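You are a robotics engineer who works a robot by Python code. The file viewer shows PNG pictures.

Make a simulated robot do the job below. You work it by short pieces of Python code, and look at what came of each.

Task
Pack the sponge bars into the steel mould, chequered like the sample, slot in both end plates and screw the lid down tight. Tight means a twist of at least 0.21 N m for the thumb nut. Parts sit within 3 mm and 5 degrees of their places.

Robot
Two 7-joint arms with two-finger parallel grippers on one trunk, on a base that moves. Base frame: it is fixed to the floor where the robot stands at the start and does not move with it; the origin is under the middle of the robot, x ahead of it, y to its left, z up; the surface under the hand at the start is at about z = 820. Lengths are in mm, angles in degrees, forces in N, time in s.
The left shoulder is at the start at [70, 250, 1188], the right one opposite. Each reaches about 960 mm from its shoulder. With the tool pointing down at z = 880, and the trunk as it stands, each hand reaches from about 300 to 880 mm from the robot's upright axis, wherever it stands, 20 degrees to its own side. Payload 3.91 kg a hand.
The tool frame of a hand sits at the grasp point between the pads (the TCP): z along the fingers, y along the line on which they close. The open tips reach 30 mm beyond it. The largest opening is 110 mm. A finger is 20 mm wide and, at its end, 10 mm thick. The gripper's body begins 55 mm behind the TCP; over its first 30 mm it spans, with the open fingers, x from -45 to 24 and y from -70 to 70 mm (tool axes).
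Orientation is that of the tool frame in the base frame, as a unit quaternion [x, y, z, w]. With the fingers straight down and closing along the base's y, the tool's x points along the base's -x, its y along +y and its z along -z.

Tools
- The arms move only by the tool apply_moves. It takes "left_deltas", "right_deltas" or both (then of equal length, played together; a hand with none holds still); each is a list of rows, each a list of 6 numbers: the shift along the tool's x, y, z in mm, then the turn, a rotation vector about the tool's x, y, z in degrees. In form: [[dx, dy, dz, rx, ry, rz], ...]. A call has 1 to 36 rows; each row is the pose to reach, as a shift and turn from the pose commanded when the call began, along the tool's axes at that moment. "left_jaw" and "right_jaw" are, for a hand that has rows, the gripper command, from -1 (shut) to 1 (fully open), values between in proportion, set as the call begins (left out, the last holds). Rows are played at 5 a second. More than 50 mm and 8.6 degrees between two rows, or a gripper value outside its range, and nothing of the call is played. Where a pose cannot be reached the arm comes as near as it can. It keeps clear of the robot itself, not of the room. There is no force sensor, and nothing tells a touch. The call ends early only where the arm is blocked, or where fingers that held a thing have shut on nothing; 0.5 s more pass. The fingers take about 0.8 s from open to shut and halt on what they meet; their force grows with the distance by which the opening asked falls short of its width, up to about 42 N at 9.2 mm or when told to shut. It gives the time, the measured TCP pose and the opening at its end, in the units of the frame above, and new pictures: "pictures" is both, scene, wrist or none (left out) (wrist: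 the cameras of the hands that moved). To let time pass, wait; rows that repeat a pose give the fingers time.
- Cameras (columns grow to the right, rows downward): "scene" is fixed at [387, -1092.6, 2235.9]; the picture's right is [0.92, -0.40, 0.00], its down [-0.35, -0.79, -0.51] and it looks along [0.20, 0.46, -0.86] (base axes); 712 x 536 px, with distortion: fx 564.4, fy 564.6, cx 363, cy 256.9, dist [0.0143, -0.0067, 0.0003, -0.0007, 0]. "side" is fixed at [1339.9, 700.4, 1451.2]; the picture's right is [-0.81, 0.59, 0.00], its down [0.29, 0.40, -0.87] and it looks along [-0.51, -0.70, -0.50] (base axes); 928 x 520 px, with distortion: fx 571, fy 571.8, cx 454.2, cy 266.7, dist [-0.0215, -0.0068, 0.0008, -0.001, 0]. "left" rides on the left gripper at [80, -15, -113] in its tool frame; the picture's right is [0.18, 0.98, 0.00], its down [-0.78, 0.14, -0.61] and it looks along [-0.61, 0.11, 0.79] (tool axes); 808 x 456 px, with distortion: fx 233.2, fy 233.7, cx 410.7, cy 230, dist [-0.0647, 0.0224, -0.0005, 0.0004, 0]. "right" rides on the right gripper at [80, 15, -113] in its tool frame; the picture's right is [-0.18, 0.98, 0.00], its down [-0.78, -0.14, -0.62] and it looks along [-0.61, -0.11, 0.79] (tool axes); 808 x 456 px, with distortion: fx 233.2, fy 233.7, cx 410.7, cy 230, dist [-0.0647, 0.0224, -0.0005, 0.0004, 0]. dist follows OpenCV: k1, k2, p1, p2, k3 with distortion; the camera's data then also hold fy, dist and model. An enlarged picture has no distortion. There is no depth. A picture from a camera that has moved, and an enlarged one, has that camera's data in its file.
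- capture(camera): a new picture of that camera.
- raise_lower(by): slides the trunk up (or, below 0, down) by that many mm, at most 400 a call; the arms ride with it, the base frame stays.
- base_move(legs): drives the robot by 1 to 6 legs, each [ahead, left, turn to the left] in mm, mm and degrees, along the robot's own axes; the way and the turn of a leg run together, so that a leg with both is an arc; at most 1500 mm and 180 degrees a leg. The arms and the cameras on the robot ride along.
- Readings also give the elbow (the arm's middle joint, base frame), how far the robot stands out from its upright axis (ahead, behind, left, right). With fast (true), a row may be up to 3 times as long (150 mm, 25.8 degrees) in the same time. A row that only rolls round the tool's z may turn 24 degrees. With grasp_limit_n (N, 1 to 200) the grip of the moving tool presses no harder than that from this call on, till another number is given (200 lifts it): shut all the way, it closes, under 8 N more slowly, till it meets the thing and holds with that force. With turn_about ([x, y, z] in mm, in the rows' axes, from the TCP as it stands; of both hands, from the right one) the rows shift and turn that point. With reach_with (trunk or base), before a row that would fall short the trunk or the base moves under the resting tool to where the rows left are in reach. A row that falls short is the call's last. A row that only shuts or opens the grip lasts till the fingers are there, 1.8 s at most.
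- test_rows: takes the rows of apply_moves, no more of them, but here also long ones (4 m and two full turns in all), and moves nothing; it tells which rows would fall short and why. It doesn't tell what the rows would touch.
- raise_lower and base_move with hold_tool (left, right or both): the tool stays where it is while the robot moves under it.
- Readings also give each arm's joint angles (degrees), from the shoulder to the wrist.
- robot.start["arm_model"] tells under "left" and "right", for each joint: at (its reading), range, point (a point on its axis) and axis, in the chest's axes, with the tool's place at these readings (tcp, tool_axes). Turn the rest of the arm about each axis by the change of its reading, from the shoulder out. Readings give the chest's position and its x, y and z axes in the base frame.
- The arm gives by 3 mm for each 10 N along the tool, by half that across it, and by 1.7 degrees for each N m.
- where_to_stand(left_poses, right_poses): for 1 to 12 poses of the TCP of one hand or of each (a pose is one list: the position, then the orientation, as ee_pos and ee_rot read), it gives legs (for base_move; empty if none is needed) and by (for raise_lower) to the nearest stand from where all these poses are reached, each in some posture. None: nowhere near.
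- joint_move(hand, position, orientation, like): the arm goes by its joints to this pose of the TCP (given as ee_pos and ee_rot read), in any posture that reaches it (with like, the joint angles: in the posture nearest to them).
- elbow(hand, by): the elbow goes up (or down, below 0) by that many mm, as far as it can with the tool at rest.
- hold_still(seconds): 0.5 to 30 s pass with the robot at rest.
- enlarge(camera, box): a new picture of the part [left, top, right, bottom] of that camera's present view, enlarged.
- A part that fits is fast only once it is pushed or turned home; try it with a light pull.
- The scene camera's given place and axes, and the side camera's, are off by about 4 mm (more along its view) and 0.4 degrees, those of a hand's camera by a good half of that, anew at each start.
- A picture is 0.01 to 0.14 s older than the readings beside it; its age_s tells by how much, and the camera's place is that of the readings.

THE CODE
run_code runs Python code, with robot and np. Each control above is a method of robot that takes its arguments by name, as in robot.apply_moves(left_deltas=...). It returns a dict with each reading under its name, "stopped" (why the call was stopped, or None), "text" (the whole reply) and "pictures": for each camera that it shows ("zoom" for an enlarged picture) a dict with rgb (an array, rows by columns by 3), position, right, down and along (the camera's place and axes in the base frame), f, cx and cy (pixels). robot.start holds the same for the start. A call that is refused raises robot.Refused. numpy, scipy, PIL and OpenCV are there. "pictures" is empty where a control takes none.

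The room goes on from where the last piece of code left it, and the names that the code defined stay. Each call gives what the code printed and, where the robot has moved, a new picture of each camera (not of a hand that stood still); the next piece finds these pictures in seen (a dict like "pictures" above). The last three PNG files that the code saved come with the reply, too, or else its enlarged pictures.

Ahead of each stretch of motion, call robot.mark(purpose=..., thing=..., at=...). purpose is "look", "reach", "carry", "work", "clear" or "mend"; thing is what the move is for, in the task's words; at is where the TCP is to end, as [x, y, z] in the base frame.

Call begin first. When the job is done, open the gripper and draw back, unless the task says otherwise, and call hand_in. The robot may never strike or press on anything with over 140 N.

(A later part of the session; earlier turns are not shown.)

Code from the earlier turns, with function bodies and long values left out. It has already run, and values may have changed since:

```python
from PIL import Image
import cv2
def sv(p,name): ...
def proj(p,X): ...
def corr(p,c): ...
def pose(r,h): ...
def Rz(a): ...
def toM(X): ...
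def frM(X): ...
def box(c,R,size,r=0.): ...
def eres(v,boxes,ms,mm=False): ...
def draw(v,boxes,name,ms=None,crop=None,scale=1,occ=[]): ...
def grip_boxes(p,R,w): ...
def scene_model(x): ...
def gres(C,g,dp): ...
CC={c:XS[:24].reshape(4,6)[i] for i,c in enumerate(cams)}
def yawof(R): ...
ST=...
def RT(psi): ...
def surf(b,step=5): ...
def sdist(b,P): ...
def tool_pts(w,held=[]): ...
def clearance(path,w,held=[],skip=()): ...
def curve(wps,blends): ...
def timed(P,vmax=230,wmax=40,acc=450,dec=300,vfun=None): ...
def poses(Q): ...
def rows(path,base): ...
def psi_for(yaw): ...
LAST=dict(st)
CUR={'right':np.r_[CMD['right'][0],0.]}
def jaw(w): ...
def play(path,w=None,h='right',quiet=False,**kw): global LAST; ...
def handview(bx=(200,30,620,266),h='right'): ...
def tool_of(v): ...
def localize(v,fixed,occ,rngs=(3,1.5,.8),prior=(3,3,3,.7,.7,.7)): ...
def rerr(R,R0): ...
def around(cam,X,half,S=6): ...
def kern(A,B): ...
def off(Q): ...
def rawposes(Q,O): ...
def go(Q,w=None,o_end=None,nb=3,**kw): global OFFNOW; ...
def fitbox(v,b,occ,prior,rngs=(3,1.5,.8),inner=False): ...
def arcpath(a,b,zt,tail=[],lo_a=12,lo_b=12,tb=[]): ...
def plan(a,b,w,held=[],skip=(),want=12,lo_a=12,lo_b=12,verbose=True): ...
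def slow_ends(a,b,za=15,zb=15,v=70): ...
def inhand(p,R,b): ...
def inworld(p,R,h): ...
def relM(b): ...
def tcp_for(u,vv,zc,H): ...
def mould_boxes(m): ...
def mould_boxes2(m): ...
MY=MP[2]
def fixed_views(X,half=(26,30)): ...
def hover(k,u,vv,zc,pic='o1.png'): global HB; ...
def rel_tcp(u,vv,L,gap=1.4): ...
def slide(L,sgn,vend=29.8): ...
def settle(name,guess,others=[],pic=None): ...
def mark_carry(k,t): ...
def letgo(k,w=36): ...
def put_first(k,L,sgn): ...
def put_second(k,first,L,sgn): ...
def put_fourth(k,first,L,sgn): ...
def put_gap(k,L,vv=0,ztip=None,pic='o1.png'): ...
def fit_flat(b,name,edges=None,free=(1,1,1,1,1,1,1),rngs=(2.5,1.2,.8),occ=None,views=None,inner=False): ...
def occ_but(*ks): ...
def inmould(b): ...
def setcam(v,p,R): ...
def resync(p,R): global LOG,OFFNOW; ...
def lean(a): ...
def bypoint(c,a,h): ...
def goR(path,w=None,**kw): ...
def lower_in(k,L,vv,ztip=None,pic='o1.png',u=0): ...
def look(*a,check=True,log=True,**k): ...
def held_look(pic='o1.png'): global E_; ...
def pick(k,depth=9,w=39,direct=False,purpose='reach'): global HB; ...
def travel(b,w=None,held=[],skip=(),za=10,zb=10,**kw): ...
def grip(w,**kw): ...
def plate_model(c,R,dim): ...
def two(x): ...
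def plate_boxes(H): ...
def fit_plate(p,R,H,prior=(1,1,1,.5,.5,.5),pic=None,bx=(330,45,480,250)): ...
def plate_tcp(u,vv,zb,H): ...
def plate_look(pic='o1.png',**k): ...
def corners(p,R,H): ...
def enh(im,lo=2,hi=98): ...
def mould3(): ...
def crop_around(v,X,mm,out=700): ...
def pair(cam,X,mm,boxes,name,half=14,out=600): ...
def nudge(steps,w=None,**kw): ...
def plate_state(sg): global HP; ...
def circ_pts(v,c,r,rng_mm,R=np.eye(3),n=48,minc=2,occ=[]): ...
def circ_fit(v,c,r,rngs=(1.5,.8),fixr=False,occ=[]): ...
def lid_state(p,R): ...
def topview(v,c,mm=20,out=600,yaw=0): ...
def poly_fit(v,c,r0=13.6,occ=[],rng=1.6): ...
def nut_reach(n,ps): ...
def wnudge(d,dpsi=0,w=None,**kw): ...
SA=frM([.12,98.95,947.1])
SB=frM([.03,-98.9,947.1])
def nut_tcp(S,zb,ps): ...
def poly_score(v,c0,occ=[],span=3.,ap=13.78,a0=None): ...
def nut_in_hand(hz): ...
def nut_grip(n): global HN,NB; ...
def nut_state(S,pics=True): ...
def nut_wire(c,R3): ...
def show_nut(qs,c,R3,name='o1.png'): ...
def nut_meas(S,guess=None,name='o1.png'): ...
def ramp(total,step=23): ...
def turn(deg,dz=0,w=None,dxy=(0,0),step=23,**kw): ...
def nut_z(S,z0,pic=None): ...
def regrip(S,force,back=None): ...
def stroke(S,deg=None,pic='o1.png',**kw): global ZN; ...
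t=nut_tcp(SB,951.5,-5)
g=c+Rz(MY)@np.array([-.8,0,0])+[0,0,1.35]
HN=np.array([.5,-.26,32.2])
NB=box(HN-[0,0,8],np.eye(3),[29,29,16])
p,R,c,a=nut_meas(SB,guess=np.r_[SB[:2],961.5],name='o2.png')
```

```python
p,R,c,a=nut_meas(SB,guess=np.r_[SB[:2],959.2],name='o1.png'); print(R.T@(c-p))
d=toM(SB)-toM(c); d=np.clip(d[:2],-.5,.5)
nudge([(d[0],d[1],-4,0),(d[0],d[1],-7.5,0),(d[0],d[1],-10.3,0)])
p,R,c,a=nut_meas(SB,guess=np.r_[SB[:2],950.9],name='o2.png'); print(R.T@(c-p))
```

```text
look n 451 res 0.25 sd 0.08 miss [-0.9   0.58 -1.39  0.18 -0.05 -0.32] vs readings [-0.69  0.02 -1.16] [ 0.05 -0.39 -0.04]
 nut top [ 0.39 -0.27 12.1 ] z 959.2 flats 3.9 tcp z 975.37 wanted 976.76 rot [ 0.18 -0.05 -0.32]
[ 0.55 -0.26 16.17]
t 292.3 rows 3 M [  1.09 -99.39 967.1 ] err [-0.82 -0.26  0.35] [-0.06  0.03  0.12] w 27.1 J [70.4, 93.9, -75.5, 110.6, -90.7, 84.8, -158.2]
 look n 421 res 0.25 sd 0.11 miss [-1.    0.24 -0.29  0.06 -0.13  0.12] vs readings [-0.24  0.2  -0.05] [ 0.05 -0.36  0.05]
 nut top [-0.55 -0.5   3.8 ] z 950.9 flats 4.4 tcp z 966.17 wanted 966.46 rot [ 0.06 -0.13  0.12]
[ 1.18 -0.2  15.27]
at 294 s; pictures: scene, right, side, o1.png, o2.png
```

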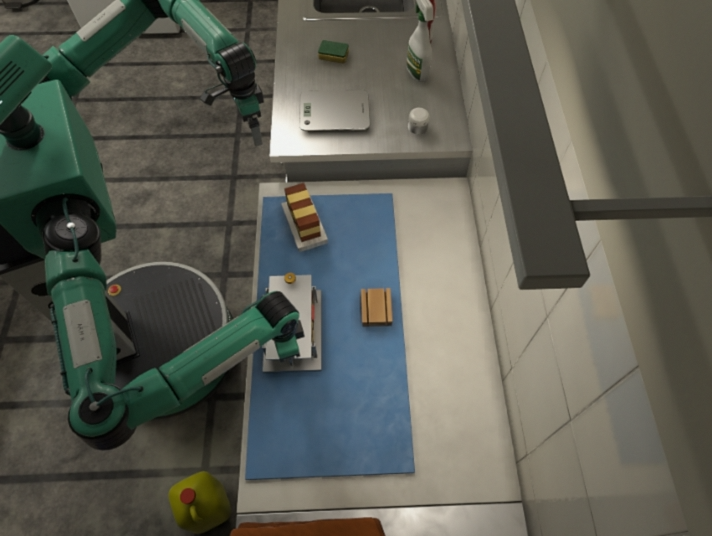

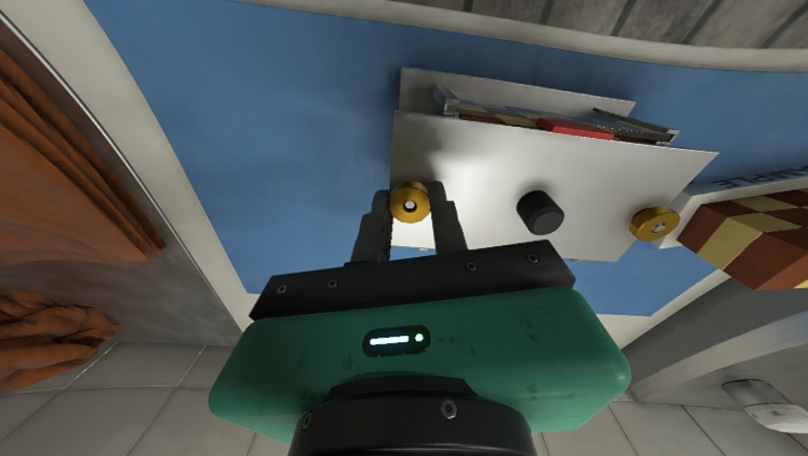

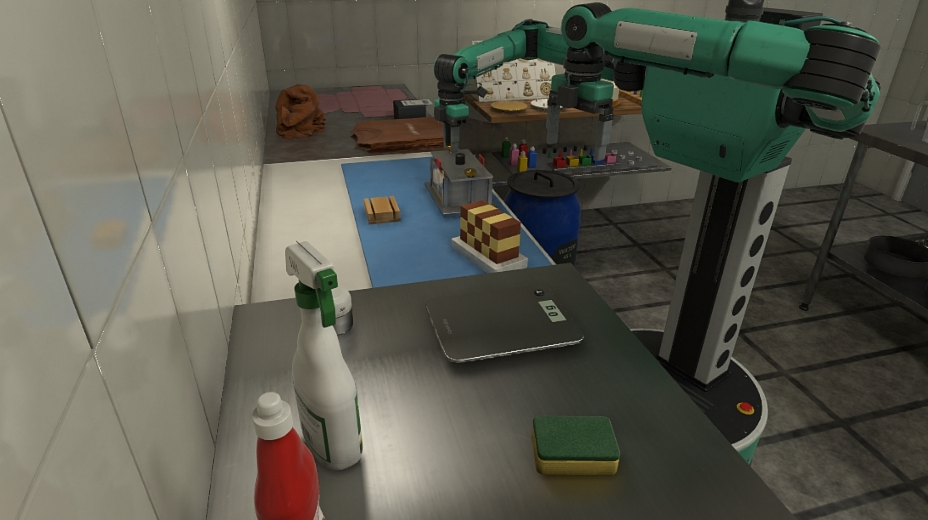

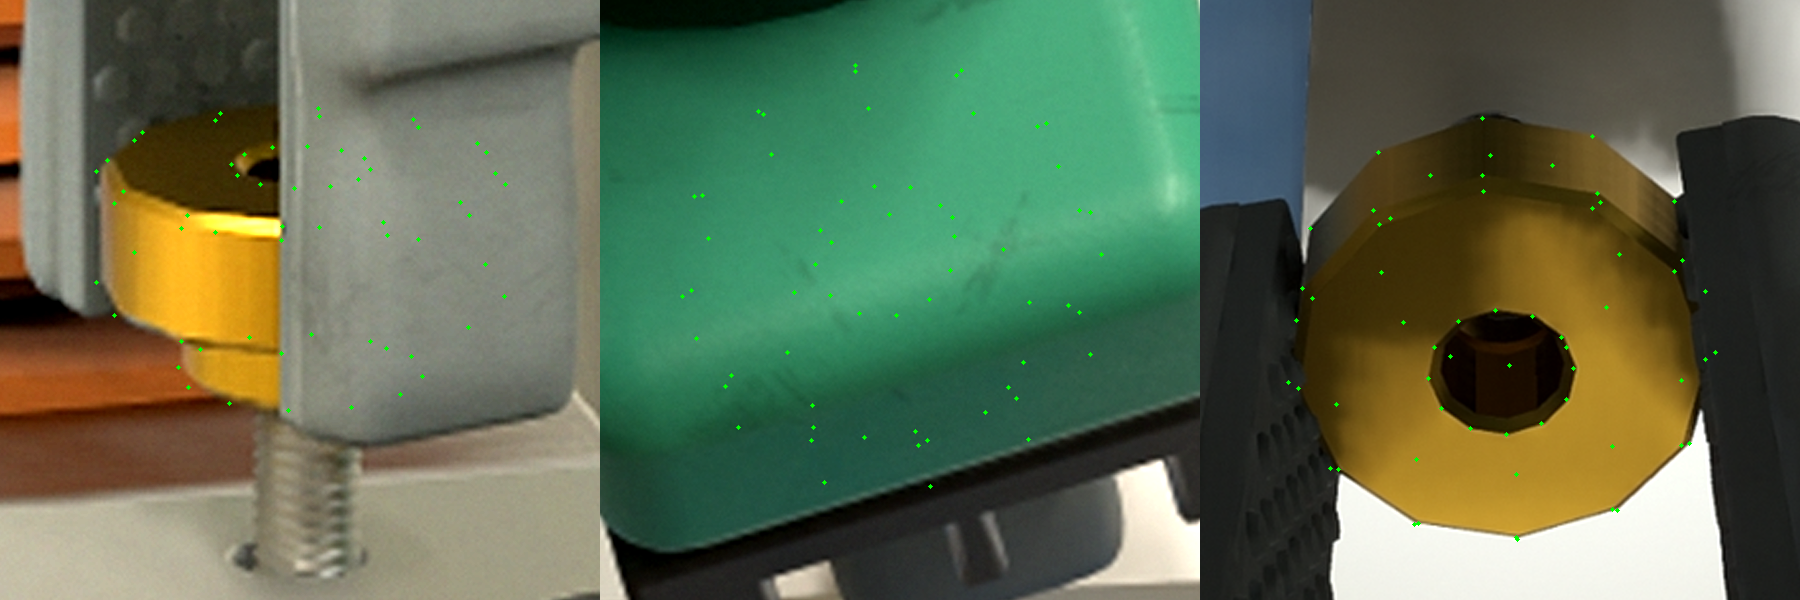

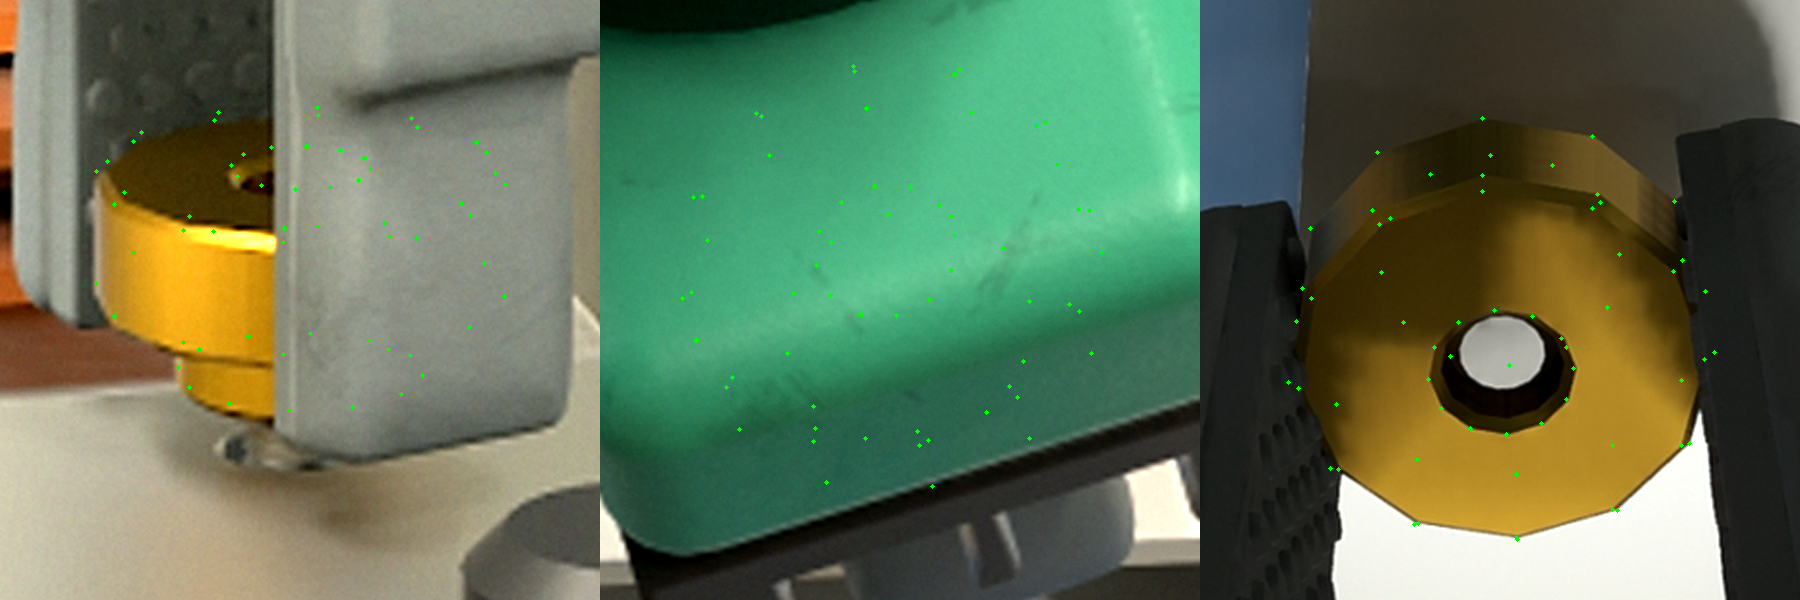

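```python
print(nut_z(SB,950))
robot.mark(purpose='work',thing='thumb nut',at=[round(float(x),1) for x in CUR['right'][:3]-[0,0,3]])
turn(322,-1.1,0,grasp_limit_n=20); ZN=nut_z(SB,949.5,'o1.png'); print(ZN, nut_in_hand(16.2))
sv(handview((345,160,475,240)),'o2.png')
```

```text
950.45
t 301.2 rows 16 M [  0.87 -98.29 966.9 ] err [-0.62  0.84  1.25] [ 0.12 -0.03  0.04] w 27.2 J [70.5, 94.0, -75.6, 110.5, -90.6, 84.7, 163.8]
949.35 (array([ 0.62, -0.15, 16.2 ]), np.float64(8.600000000000001), np.float64(18.7))
at 303 s; pictures: scene, right, side, o1.png, o2.png
```

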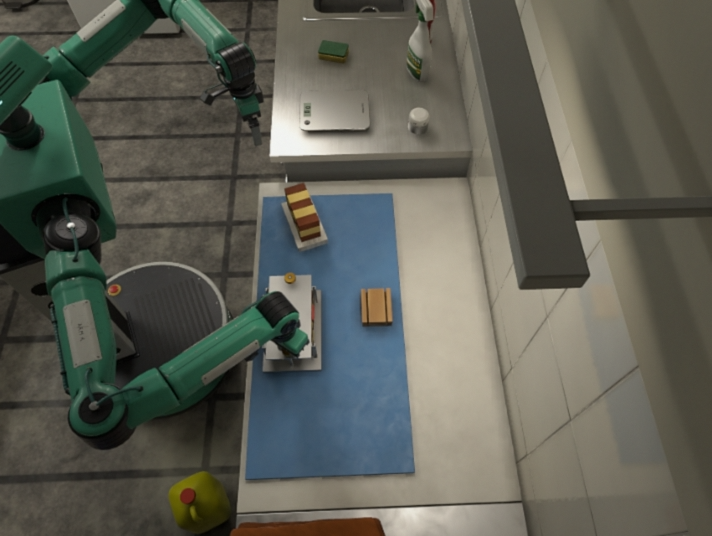

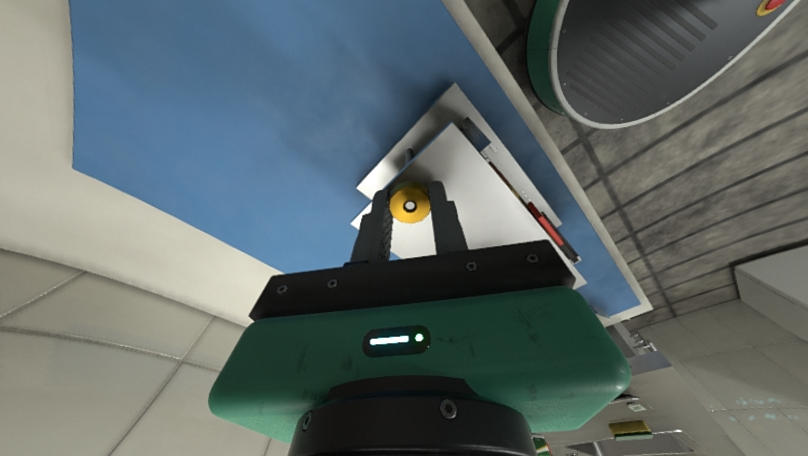

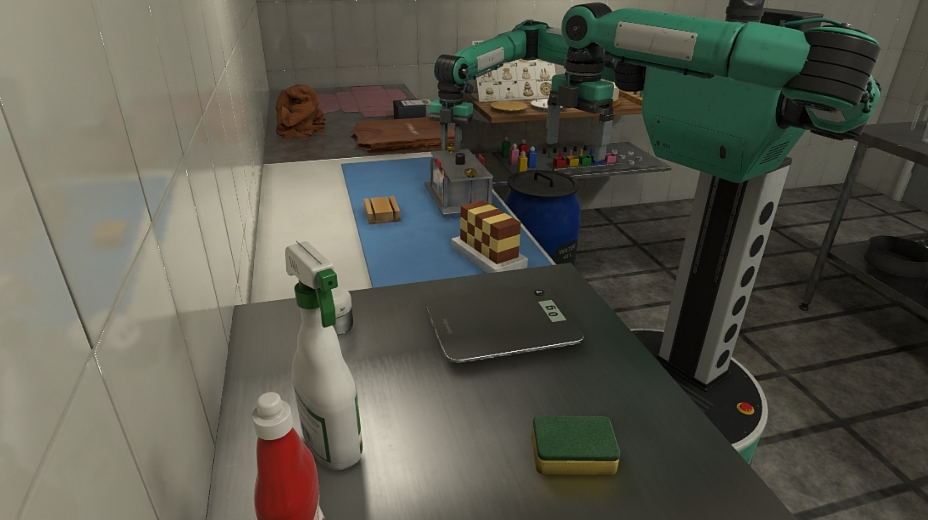

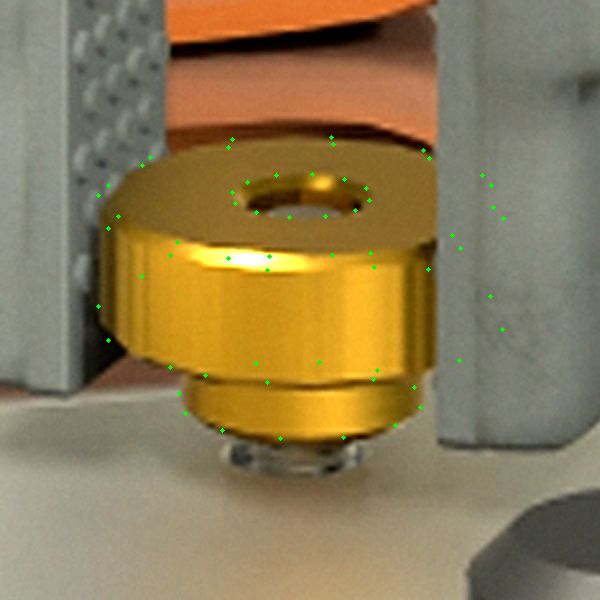

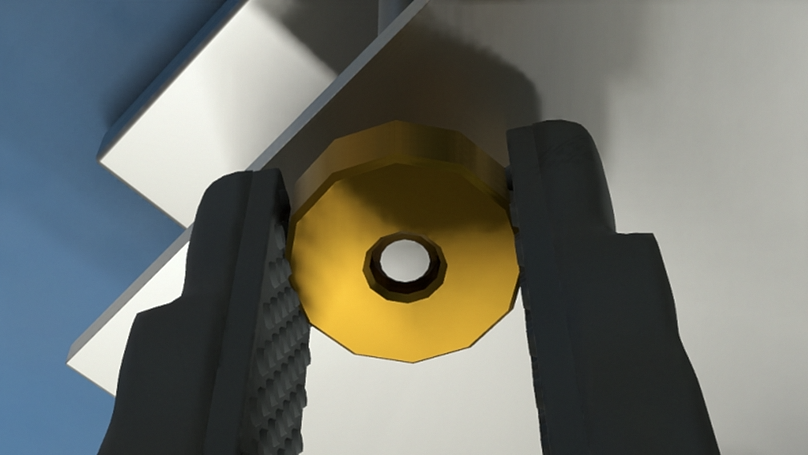

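```python
regrip(SB,14); z0=ZN; stroke(SB); assert z0-ZN>.6
regrip(SB,14); stroke(SB,pic='o2.png')
```

```text
t 307.3 rows 1 M [  1.39 -97.98 965.8 ] err [-0.02  0.94  0.15] [ 0.01 -0.06  0.29] w 41.1 J [70.4, 94.0, -75.6, 110.6, -90.7, 84.6, 163.6]
t 311.0 rows 15 M [  1.31 -98.87 967.6 ] err [-0.42  0.14  0.9 ] [-0.17 -0.07  0.16] w 41.1 J [68.6, 94.0, -73.7, 110.6, -90.6, 84.7, -145.0]
 open: nut in hand [-0.05 -0.64 17.88] -0.10000000000000142 back 308.7
t 312.4 rows 1 M [  0.63 -98.49 966.7 ] err [-0.86  1.03  0.3 ] [-0.07 -0.2   0.29] w 28.6 J [68.4, 94.0, -73.7, 110.7, -90.6, 84.5, -145.0]
 shut: nut in hand [-0.55 -0.29 17.5 ] -0.29999999999999716
t 316.9 rows 15 M [  1.24 -98.14 965.  ] err [-0.16  1.13 -0.32] [-0.13  0.02  0.14] w 27.7 J [65.9, 94.0, -71.5, 110.5, -90.5, 84.2, 165.2]
 turned 310.0 nut top 948.17 sank 1.18 in hand [ 0.08 -0.28 17.5 ] -6.600000000000001
t 319.9 rows 1 M [  1.23 -97.83 965.  ] err [-0.06  1.43 -0.32] [ 0.01 -0.06  0.14] w 41.4 J [65.9, 93.9, -71.5, 110.5, -90.5, 84.3, 165.2]
t 323.5 rows 16 M [  1.13 -98.4  965.4 ] err [-0.36  0.93 -0.59] [-0.06  0.14  0.25] w 41.4 J [62.2, 94.0, -68.0, 110.5, -90.3, 84.1, -158.5]
 open: nut in hand [-0.31 -0.66 17.37] 0.09999999999999964 back 323.4
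t 325.1 rows 1 M [  1.8  -98.46 965.4 ] err [ 0.01  0.95 -0.7 ] [-0.18  0.03  0.13] w 28.4 J [62.2, 94.0, -67.9, 110.5, -90.4, 84.1, -158.3]
 shut: nut in hand [ 0.71 -0.24 17.5 ] 0.0
t 329.6 rows 16 M [  1.65 -98.63 965.9 ] err [-0.19  0.85  0.92] [-0.17  0.13 -0.18] w 27.4 J [62.7, 93.9, -68.4, 110.5, -90.4, 84.4, 165.5]
 turned 323.3 nut top 947.1 sank 1.07 in hand [ 0.21 -0.25 17.5 ] 7.600000000000001
at 330 s; pictures: scene, side, o1.png, o2.png
```

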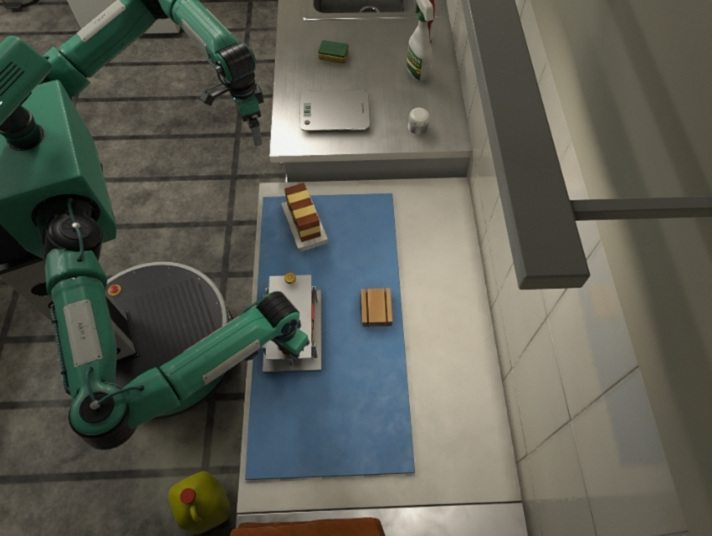

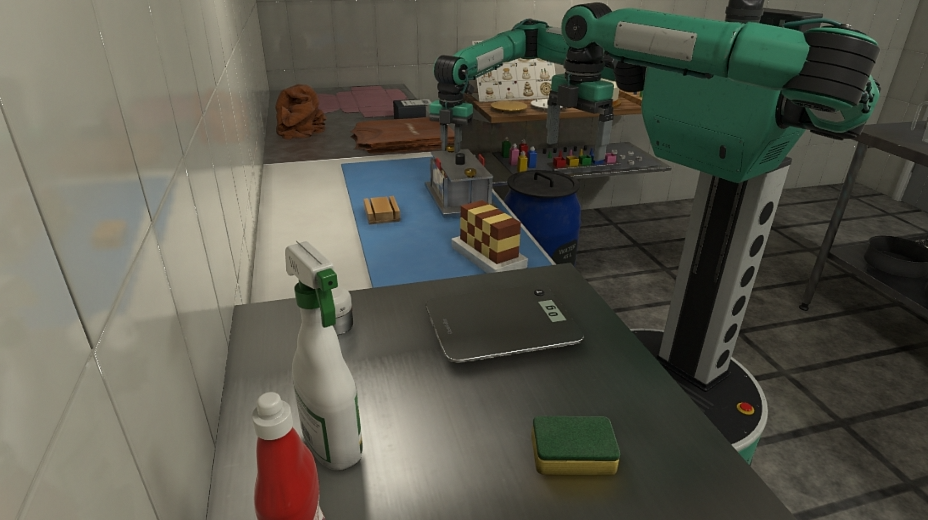

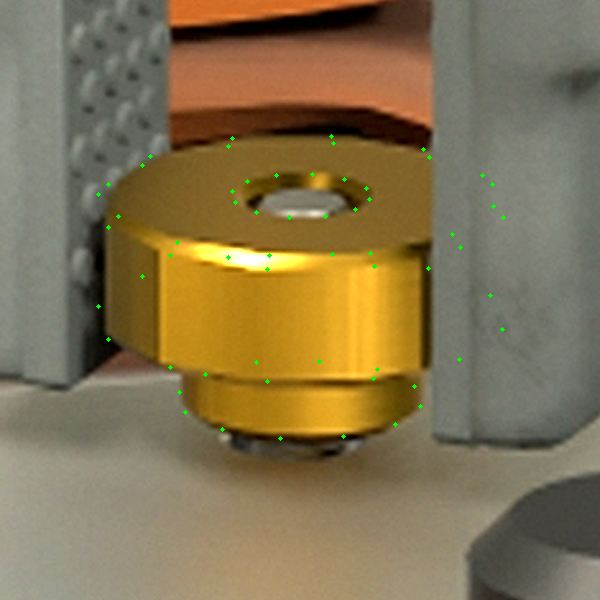

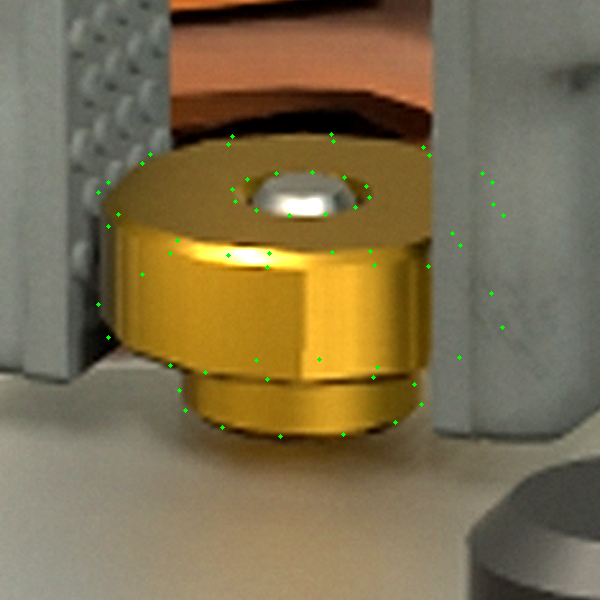

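```python
def edge_z(q,A,B,zs=np.arange(-5,4.01,.05),n=60):
    T=cv2.GaussianBlur(q['rgb'].astype(np.float32),(0,0),1.5); gy=np.linalg.norm(cv2.Sobel(T,cv2.CV_32F,0,1),axis=2)
    P=np.linspace(frM(A),frM(B),n); sc=np.array([cv2.remap(gy,*[c[None].astype(np.float32) for c in proj(q,P+[0,0,z]).T],cv2.INTER_LINEAR).mean() for z in zs])
    from scipy.signal import find_peaks
    k,_=find_peaks(sc,prominence=sc.max()*.15); return [(round(A[2]+zs[i],2),round(float(sc[i]))) for i in k]
def lid_watch(name='o3.png'):
    qa=corr(around('side',frM([0,105,925]),38),CC['side']); qb=corr(around('side',frM([10,-100,930]),40),CC['side']); qc=corr(around('side',frM([40,115,835]),38),CC['side'])
    print(' lid edge at left end',edge_z(qa,[-45,112.95,930.1],[-20,112.95,930.1],np.arange(-9,4,.05)),edge_z(qa,[20,112.95,930.1],[45,112.95,930.1],np.arange(-9,4,.05)),' right end',edge_z(qb,[35,-114.75,930.1],[50,-114.75,930.1]))
    Image.fromarray(np.vstack([np.hstack([enh(qa['rgb'],1,99.5),enh(qb['rgb'],1,99.5)])])).save(name); return qa,qb,qc
LW0=lid_watch(); print(nut_z(SA,946.7))
SC0=corr(around('scene',frM([0,-60,860]),90),CC['scene']); sv(SC0,'o2.png')
```

```text
lid edge at left end [(np.float64(925.3), 71), (np.float64(929.4), 42), (np.float64(930.7), 50)] [(np.float64(925.15), 76), (np.float64(930.4), 71)]  right end [(np.float64(930.3), 137)]
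946.65
at 335 s; pictures: o3.png, o2.png
```

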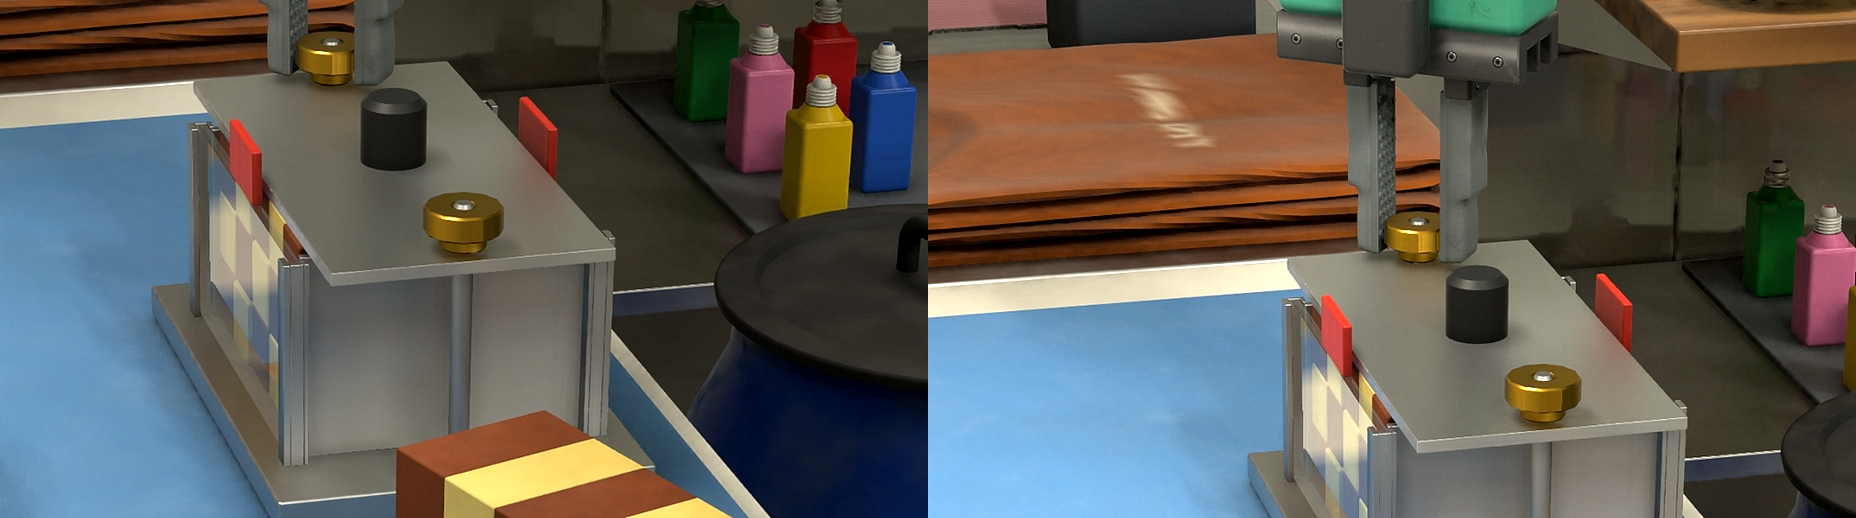

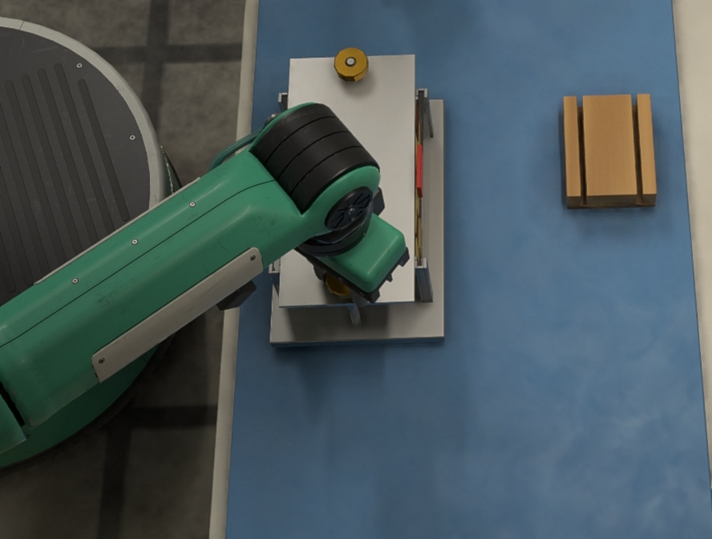

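```python
regrip(SB,20); stroke(SB); LW1=lid_watch(); sv(handview((345,160,475,240)),'o2.png')
```

```text
t 339.6 rows 1 M [  0.61 -98.72 964.2 ] err [-1.19  1.15 -0.78] [-0.18 -0.23  0.04] w 41.2 J [62.5, 94.2, -68.2, 110.8, -90.5, 84.0, 165.3]
t 343.1 rows 15 M [  1.43 -98.07 965.  ] err [-0.19  1.45 -0.38] [0.08 0.   0.31] w 41.2 J [62.3, 93.9, -68.2, 110.5, -90.3, 83.9, -143.0]
 open: nut in hand [ 0.01 -0.81 17.7 ] -0.3999999999999986 back 307.9
t 344.5 rows 1 M [  1.95 -98.3  965.5 ] err [0.37 1.44 0.28] [-0.05 -0.09  0.42] w 27.6 J [62.3, 94.0, -68.2, 110.4, -90.3, 83.9, -143.2]
 shut: nut in hand [ 0.69 -0.2  17.5 ] -6.399999999999999
t 348.9 rows 15 M [  1.19 -98.27 964.1 ] err [-0.33  1.74 -0.05] [0.09 0.08 0.23] w 27.5 J [58.7, 94.1, -65.0, 110.4, -90.0, 83.4, 165.1]
 turned 308.2 nut top 946.03 sank 1.07 in hand [ 0.65 -0.16 17.5 ] -6.700000000000003
 lid edge at left end [(np.float64(925.3), 78), (np.float64(929.4), 41), (np.float64(930.7), 48)] [(np.float64(925.1), 82), (np.float64(930.4), 71)]  right end [(np.float64(930.3), 138)]
at 352 s; pictures: scene, side, o1.png, o3.png, o2.png
```

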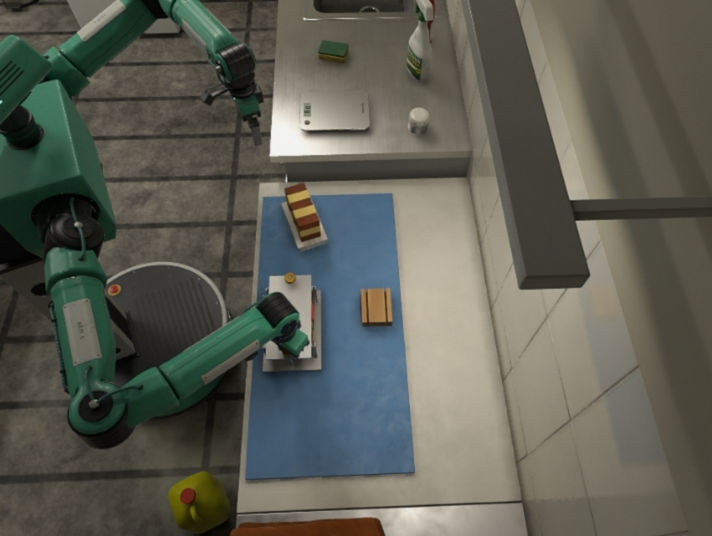

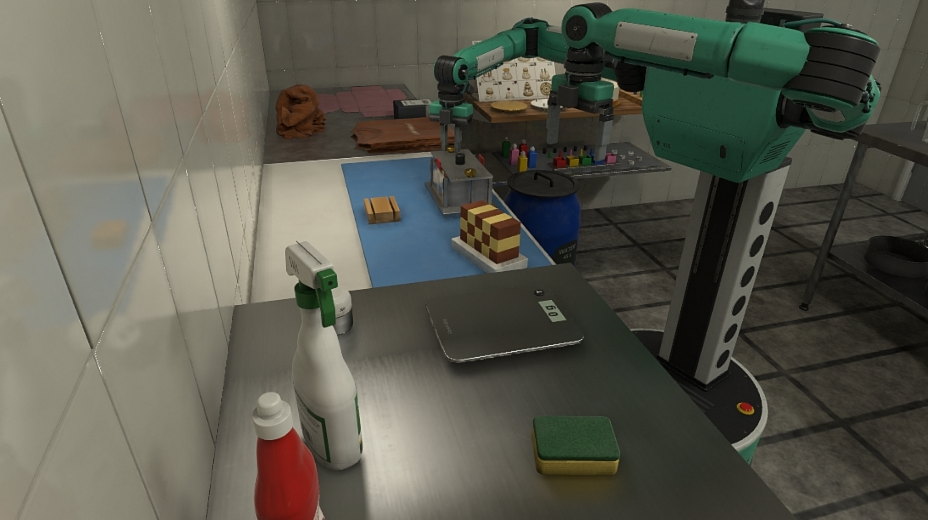

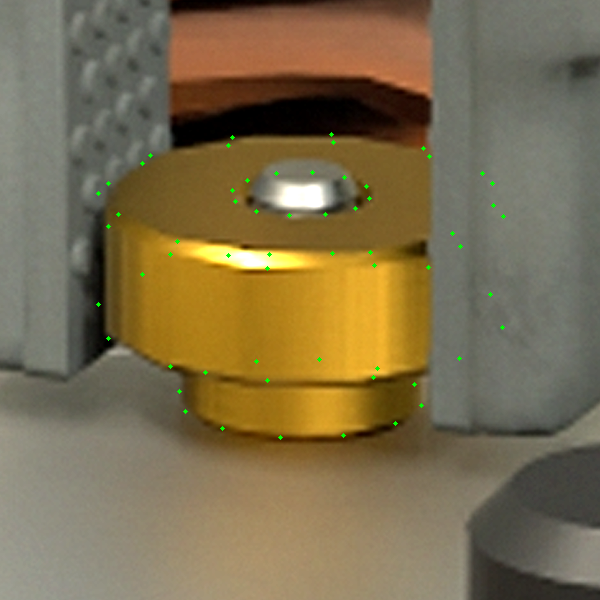

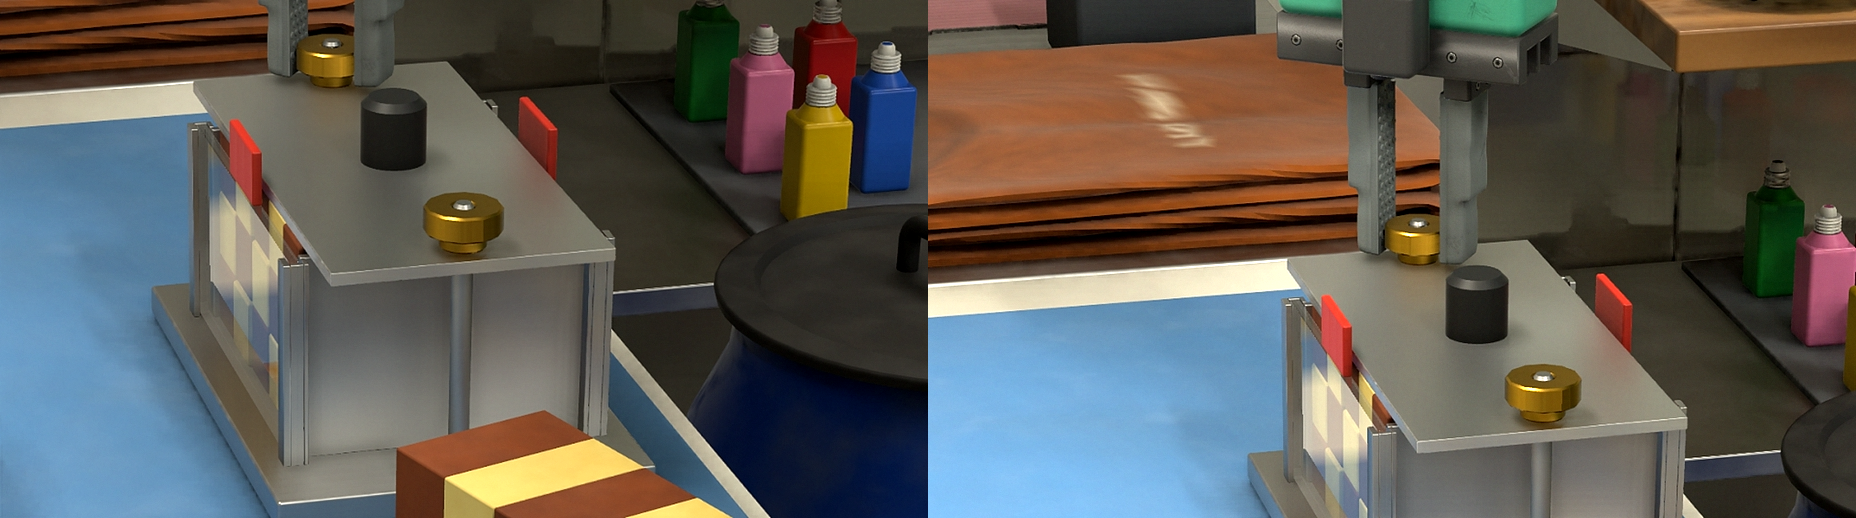

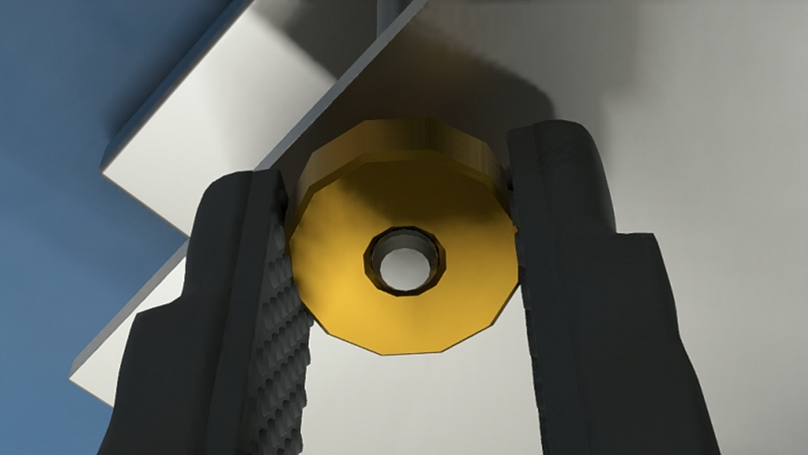

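```python
def regrip2(S,force,B=315):
    grip(41); assert LAST['right_grip_width']>38
    turn(-B,dz=ZN+17.5-pose(LAST,'right')[0][2])
    hz=pose(LAST,'right')[0][2]-ZN; c,a,s=nut_in_hand((hz+17.5)/2); d=RT(CUR['right'][3])@(c-[0,-.28,17.5]); print(' open: nut in hand',c,a,'back',round(B,1)); assert np.abs(d).max()<3
    wnudge(d*.8,0,0,grasp_limit_n=force); assert 26<LAST['right_grip_width']<32
    c,a,s=nut_in_hand(17.5); print(' shut: nut in hand',c,a); return a
def shift(q0,q1,X,h=40):
    u=np.round(proj(q0,np.array([X]))[0]).astype(int); f=lambda q: cv2.cvtColor(q['rgb'],cv2.COLOR_RGB2GRAY)[u[1]-h:u[1]+h,u[0]-h:u[0]+h].astype(np.float32)
    (dx,dy),r=cv2.phaseCorrelate(f(q0),f(q1),cv2.createHanningWindow((2*h,2*h),cv2.CV_32F)); return np.array([dx,dy])*np.linalg.norm(q0['position']-X)/q0['f']
def tighten(S,deg):
    a=stroke(S,deg); L=lid_watch(); m=shift(LW0[2],L[2],frM([62,85,845])); print(' mould corner moved',m); return a,m
regrip2(SB,16,270); tighten(SB,40); sv(handview((345,160,475,240)),'o2.png')
```

```text
t 355.4 rows 1 M [  3.37 -98.92 963.2 ] err [ 1.47  0.34 -0.95] [-0.31  0.21  0.23] w 41.1 J [58.7, 93.9, -64.9, 110.3, -90.4, 83.9, 165.2]
t 358.5 rows 13 M [  3.13 -99.12 963.6 ] err [ 1.17  0.24 -0.88] [0.2  0.04 0.14] w 41.1 J [53.3, 94.4, -59.8, 110.3, -89.7, 83.1, -105.0]
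 open: nut in hand [ 0.48 -0.37 17.54] -6.899999999999999 back 270
t 359.8 rows 1 M [  1.34 -98.11 965.1 ] err [0.13 1.55 0.65] [0.2  0.04 0.14] w 27.8 J [53.3, 94.3, -59.7, 110.4, -89.7, 83.2, -104.8]
 shut: nut in hand [-0.15 -0.18 17.5 ] -6.899999999999999
t 361.7 rows 3 M [  1.48 -97.94 965.  ] err [0.33 1.65 0.69] [-0.21  0.13  0.11] w 27.7 J [52.0, 94.4, -58.5, 110.6, -89.9, 83.2, -64.6]
 turned 40 nut top 945.89 sank 0.14 in hand [-0.22 -0.15 17.5 ] -6.600000000000001
 lid edge at left end [(np.float64(925.3), 72), (np.float64(929.4), 42), (np.float64(930.7), 47)] [(np.float64(925.1), 76), (np.float64(930.4), 71)]  right end [(np.float64(930.3), 138)]
 mould corner moved [-0.06  0.04]
at 365 s; pictures: scene, right, side, o1.png, o3.png, o2.png
```

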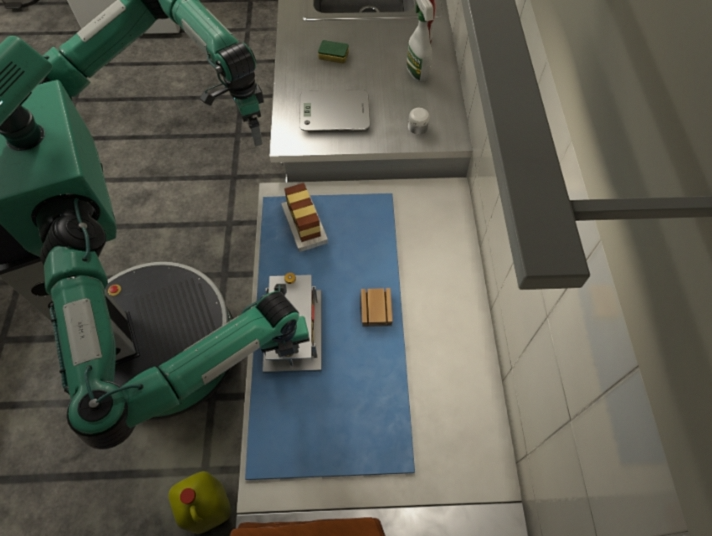

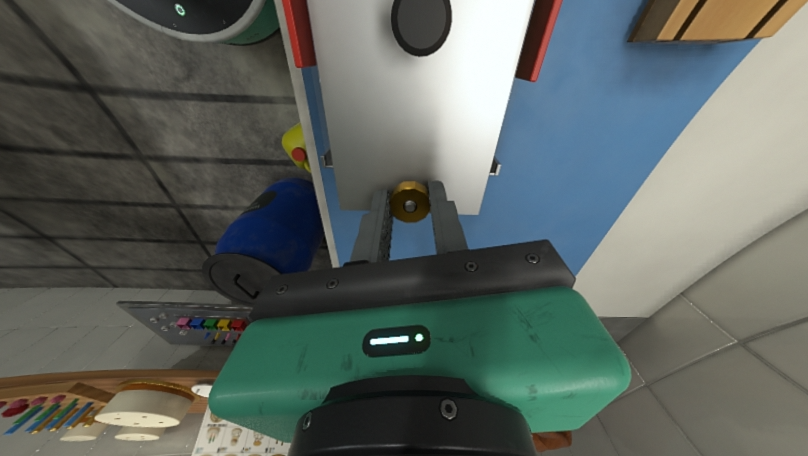

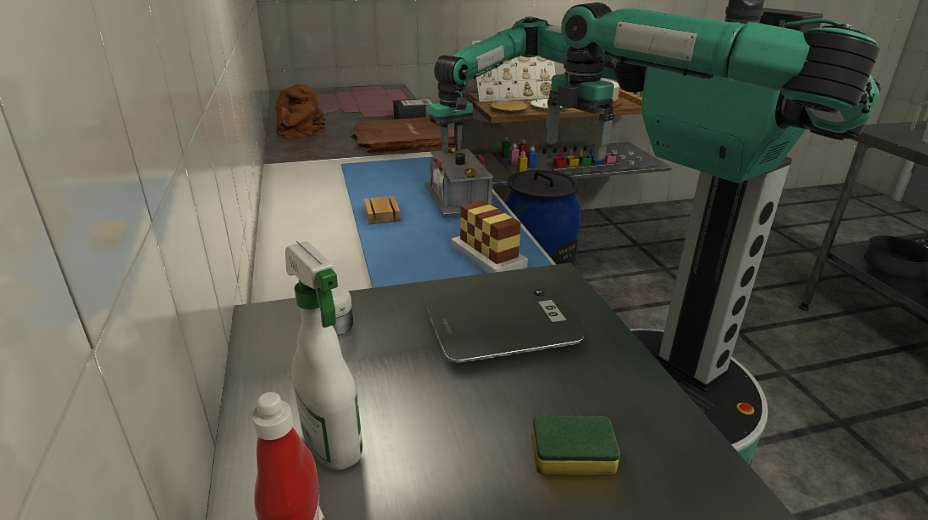

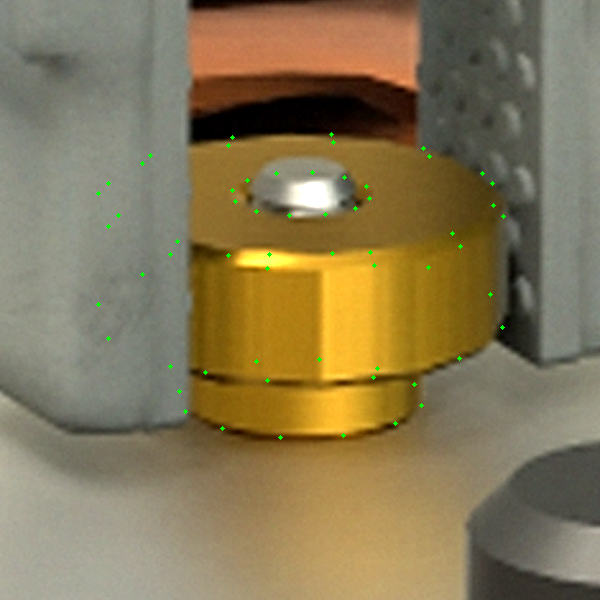

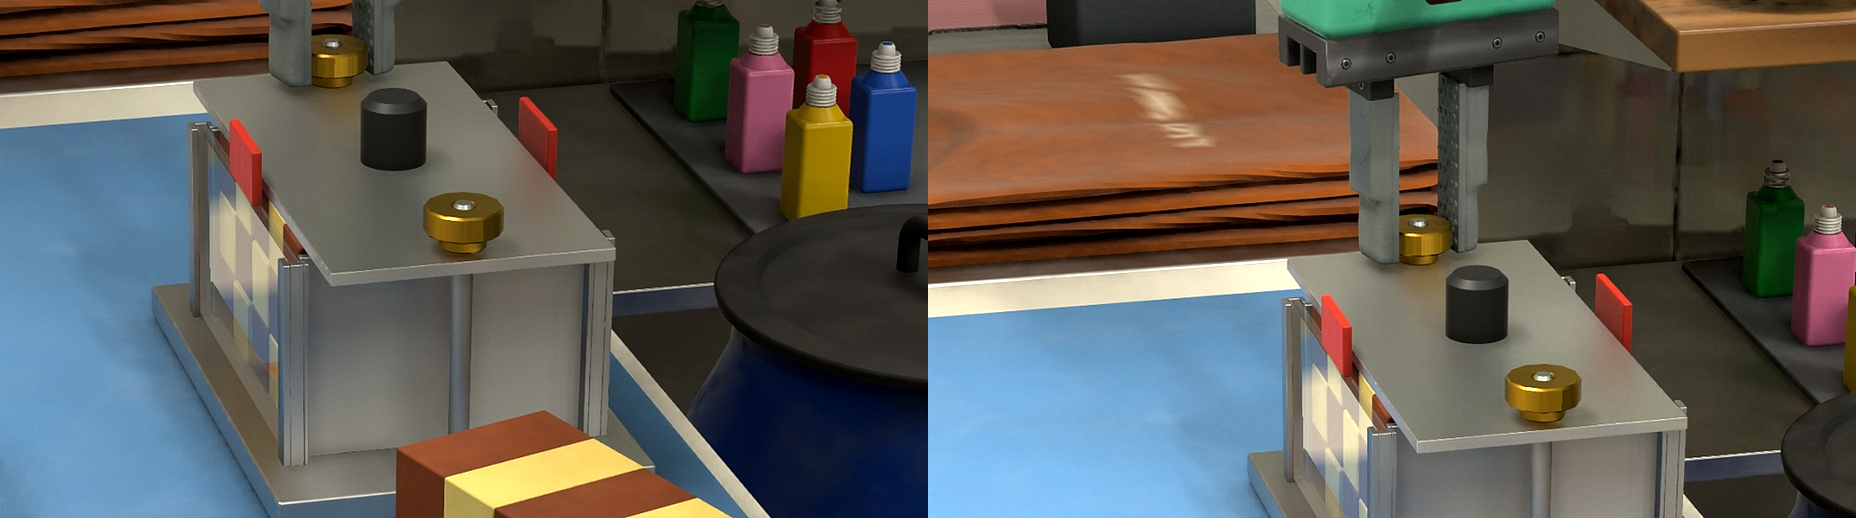

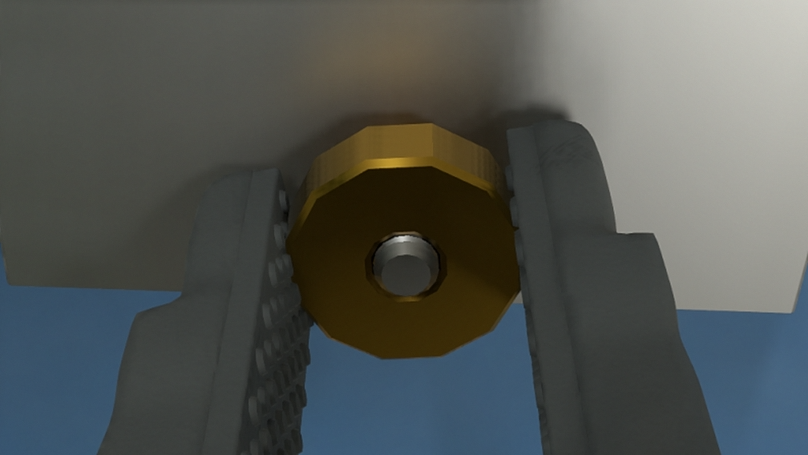

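```python
a0=-6.7
while LAST['right_joint angles'][6]<112:
    a,m=tighten(SB,55)
    if abs(a-a0)>2 or np.abs(m).max()>.6 or LAST['right_grip_width']>28.4: break
sv(handview((345,160,475,240)),'o2.png')
```

```text
t 368.9 rows 4 M [  1.65 -98.09 964.8 ] err [0.43 1.45 0.68] [-0.01  0.05 -0.1 ] w 27.7 J [50.4, 94.5, -57.1, 110.5, -89.6, 82.8, -9.6]
 turned 55 nut top 945.65 sank 0.24 in hand [-0.22 -0.14 17.5 ] -7.100000000000001
 lid edge at left end [(np.float64(925.7), 68), (np.float64(929.8), 43), (np.float64(931.15), 49)] [(np.float64(925.55), 74), (np.float64(930.85), 69)]  right end [(np.float64(930.3), 140)]
 mould corner moved [0.01 0.01]
t 370.0 rows 4 M [  1.82 -98.24 964.6 ] err [0.53 1.25 0.67] [ 0.1  -0.01 -0.05] w 27.7 J [48.8, 94.6, -55.6, 110.4, -89.5, 82.7, 45.5]
 turned 55 nut top 947.91 sank -2.26 in hand [-0.24 -0.11 17.5 ] -7.0
 lid edge at left end [(np.float64(926.0), 67), (np.float64(930.1), 45), (np.float64(931.4), 46)] [(np.float64(925.75), 74), (np.float64(931.05), 70)]  right end [(np.float64(930.3), 165)]
 mould corner moved [-0.03 -0.07]
t 371.1 rows 4 M [  1.67 -98.94 963.3 ] err [ 0.13  0.65 -0.44] [-0.    0.04  0.19] w 27.7 J [47.2, 94.6, -54.2, 110.5, -89.5, 82.6, 100.2]
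 turned 55 nut top 945.32 sank 2.59 in hand [-0.26 -0.13 17.5 ] -6.700000000000003
 lid edge at left end [(np.float64(926.0), 68), (np.float64(930.1), 44), (np.float64(931.45), 48)] [(np.float64(925.8), 74), (np.float64(931.05), 78)]  right end [(np.float64(928.45), 67), (np.float64(930.15), 205)]
 mould corner moved [-0.01 -0.04]
t 372.4 rows 4 M [  1.41 -98.83 963.  ] err [-0.07  0.85 -0.54] [-0.23  0.23  0.02] w 27.7 J [45.7, 94.7, -52.8, 110.5, -89.6, 82.6, 155.4]
 turned 55 nut top 945.13 sank 0.19 in hand [-0.14 -0.16 17.5 ] -6.700000000000003
 lid edge at left end [(np.float64(926.05), 69), (np.float64(930.1), 44), (np.float64(931.45), 50)] [(np.float64(925.85), 74), (np.float64(931.1), 71)]  right end [(np.float64(928.35), 121), (np.float64(930.05), 252)]
 mould corner moved [-0.09 -0.06]
at 372 s; pictures: scene, right, side, o1.png, o3.png, o2.png
```

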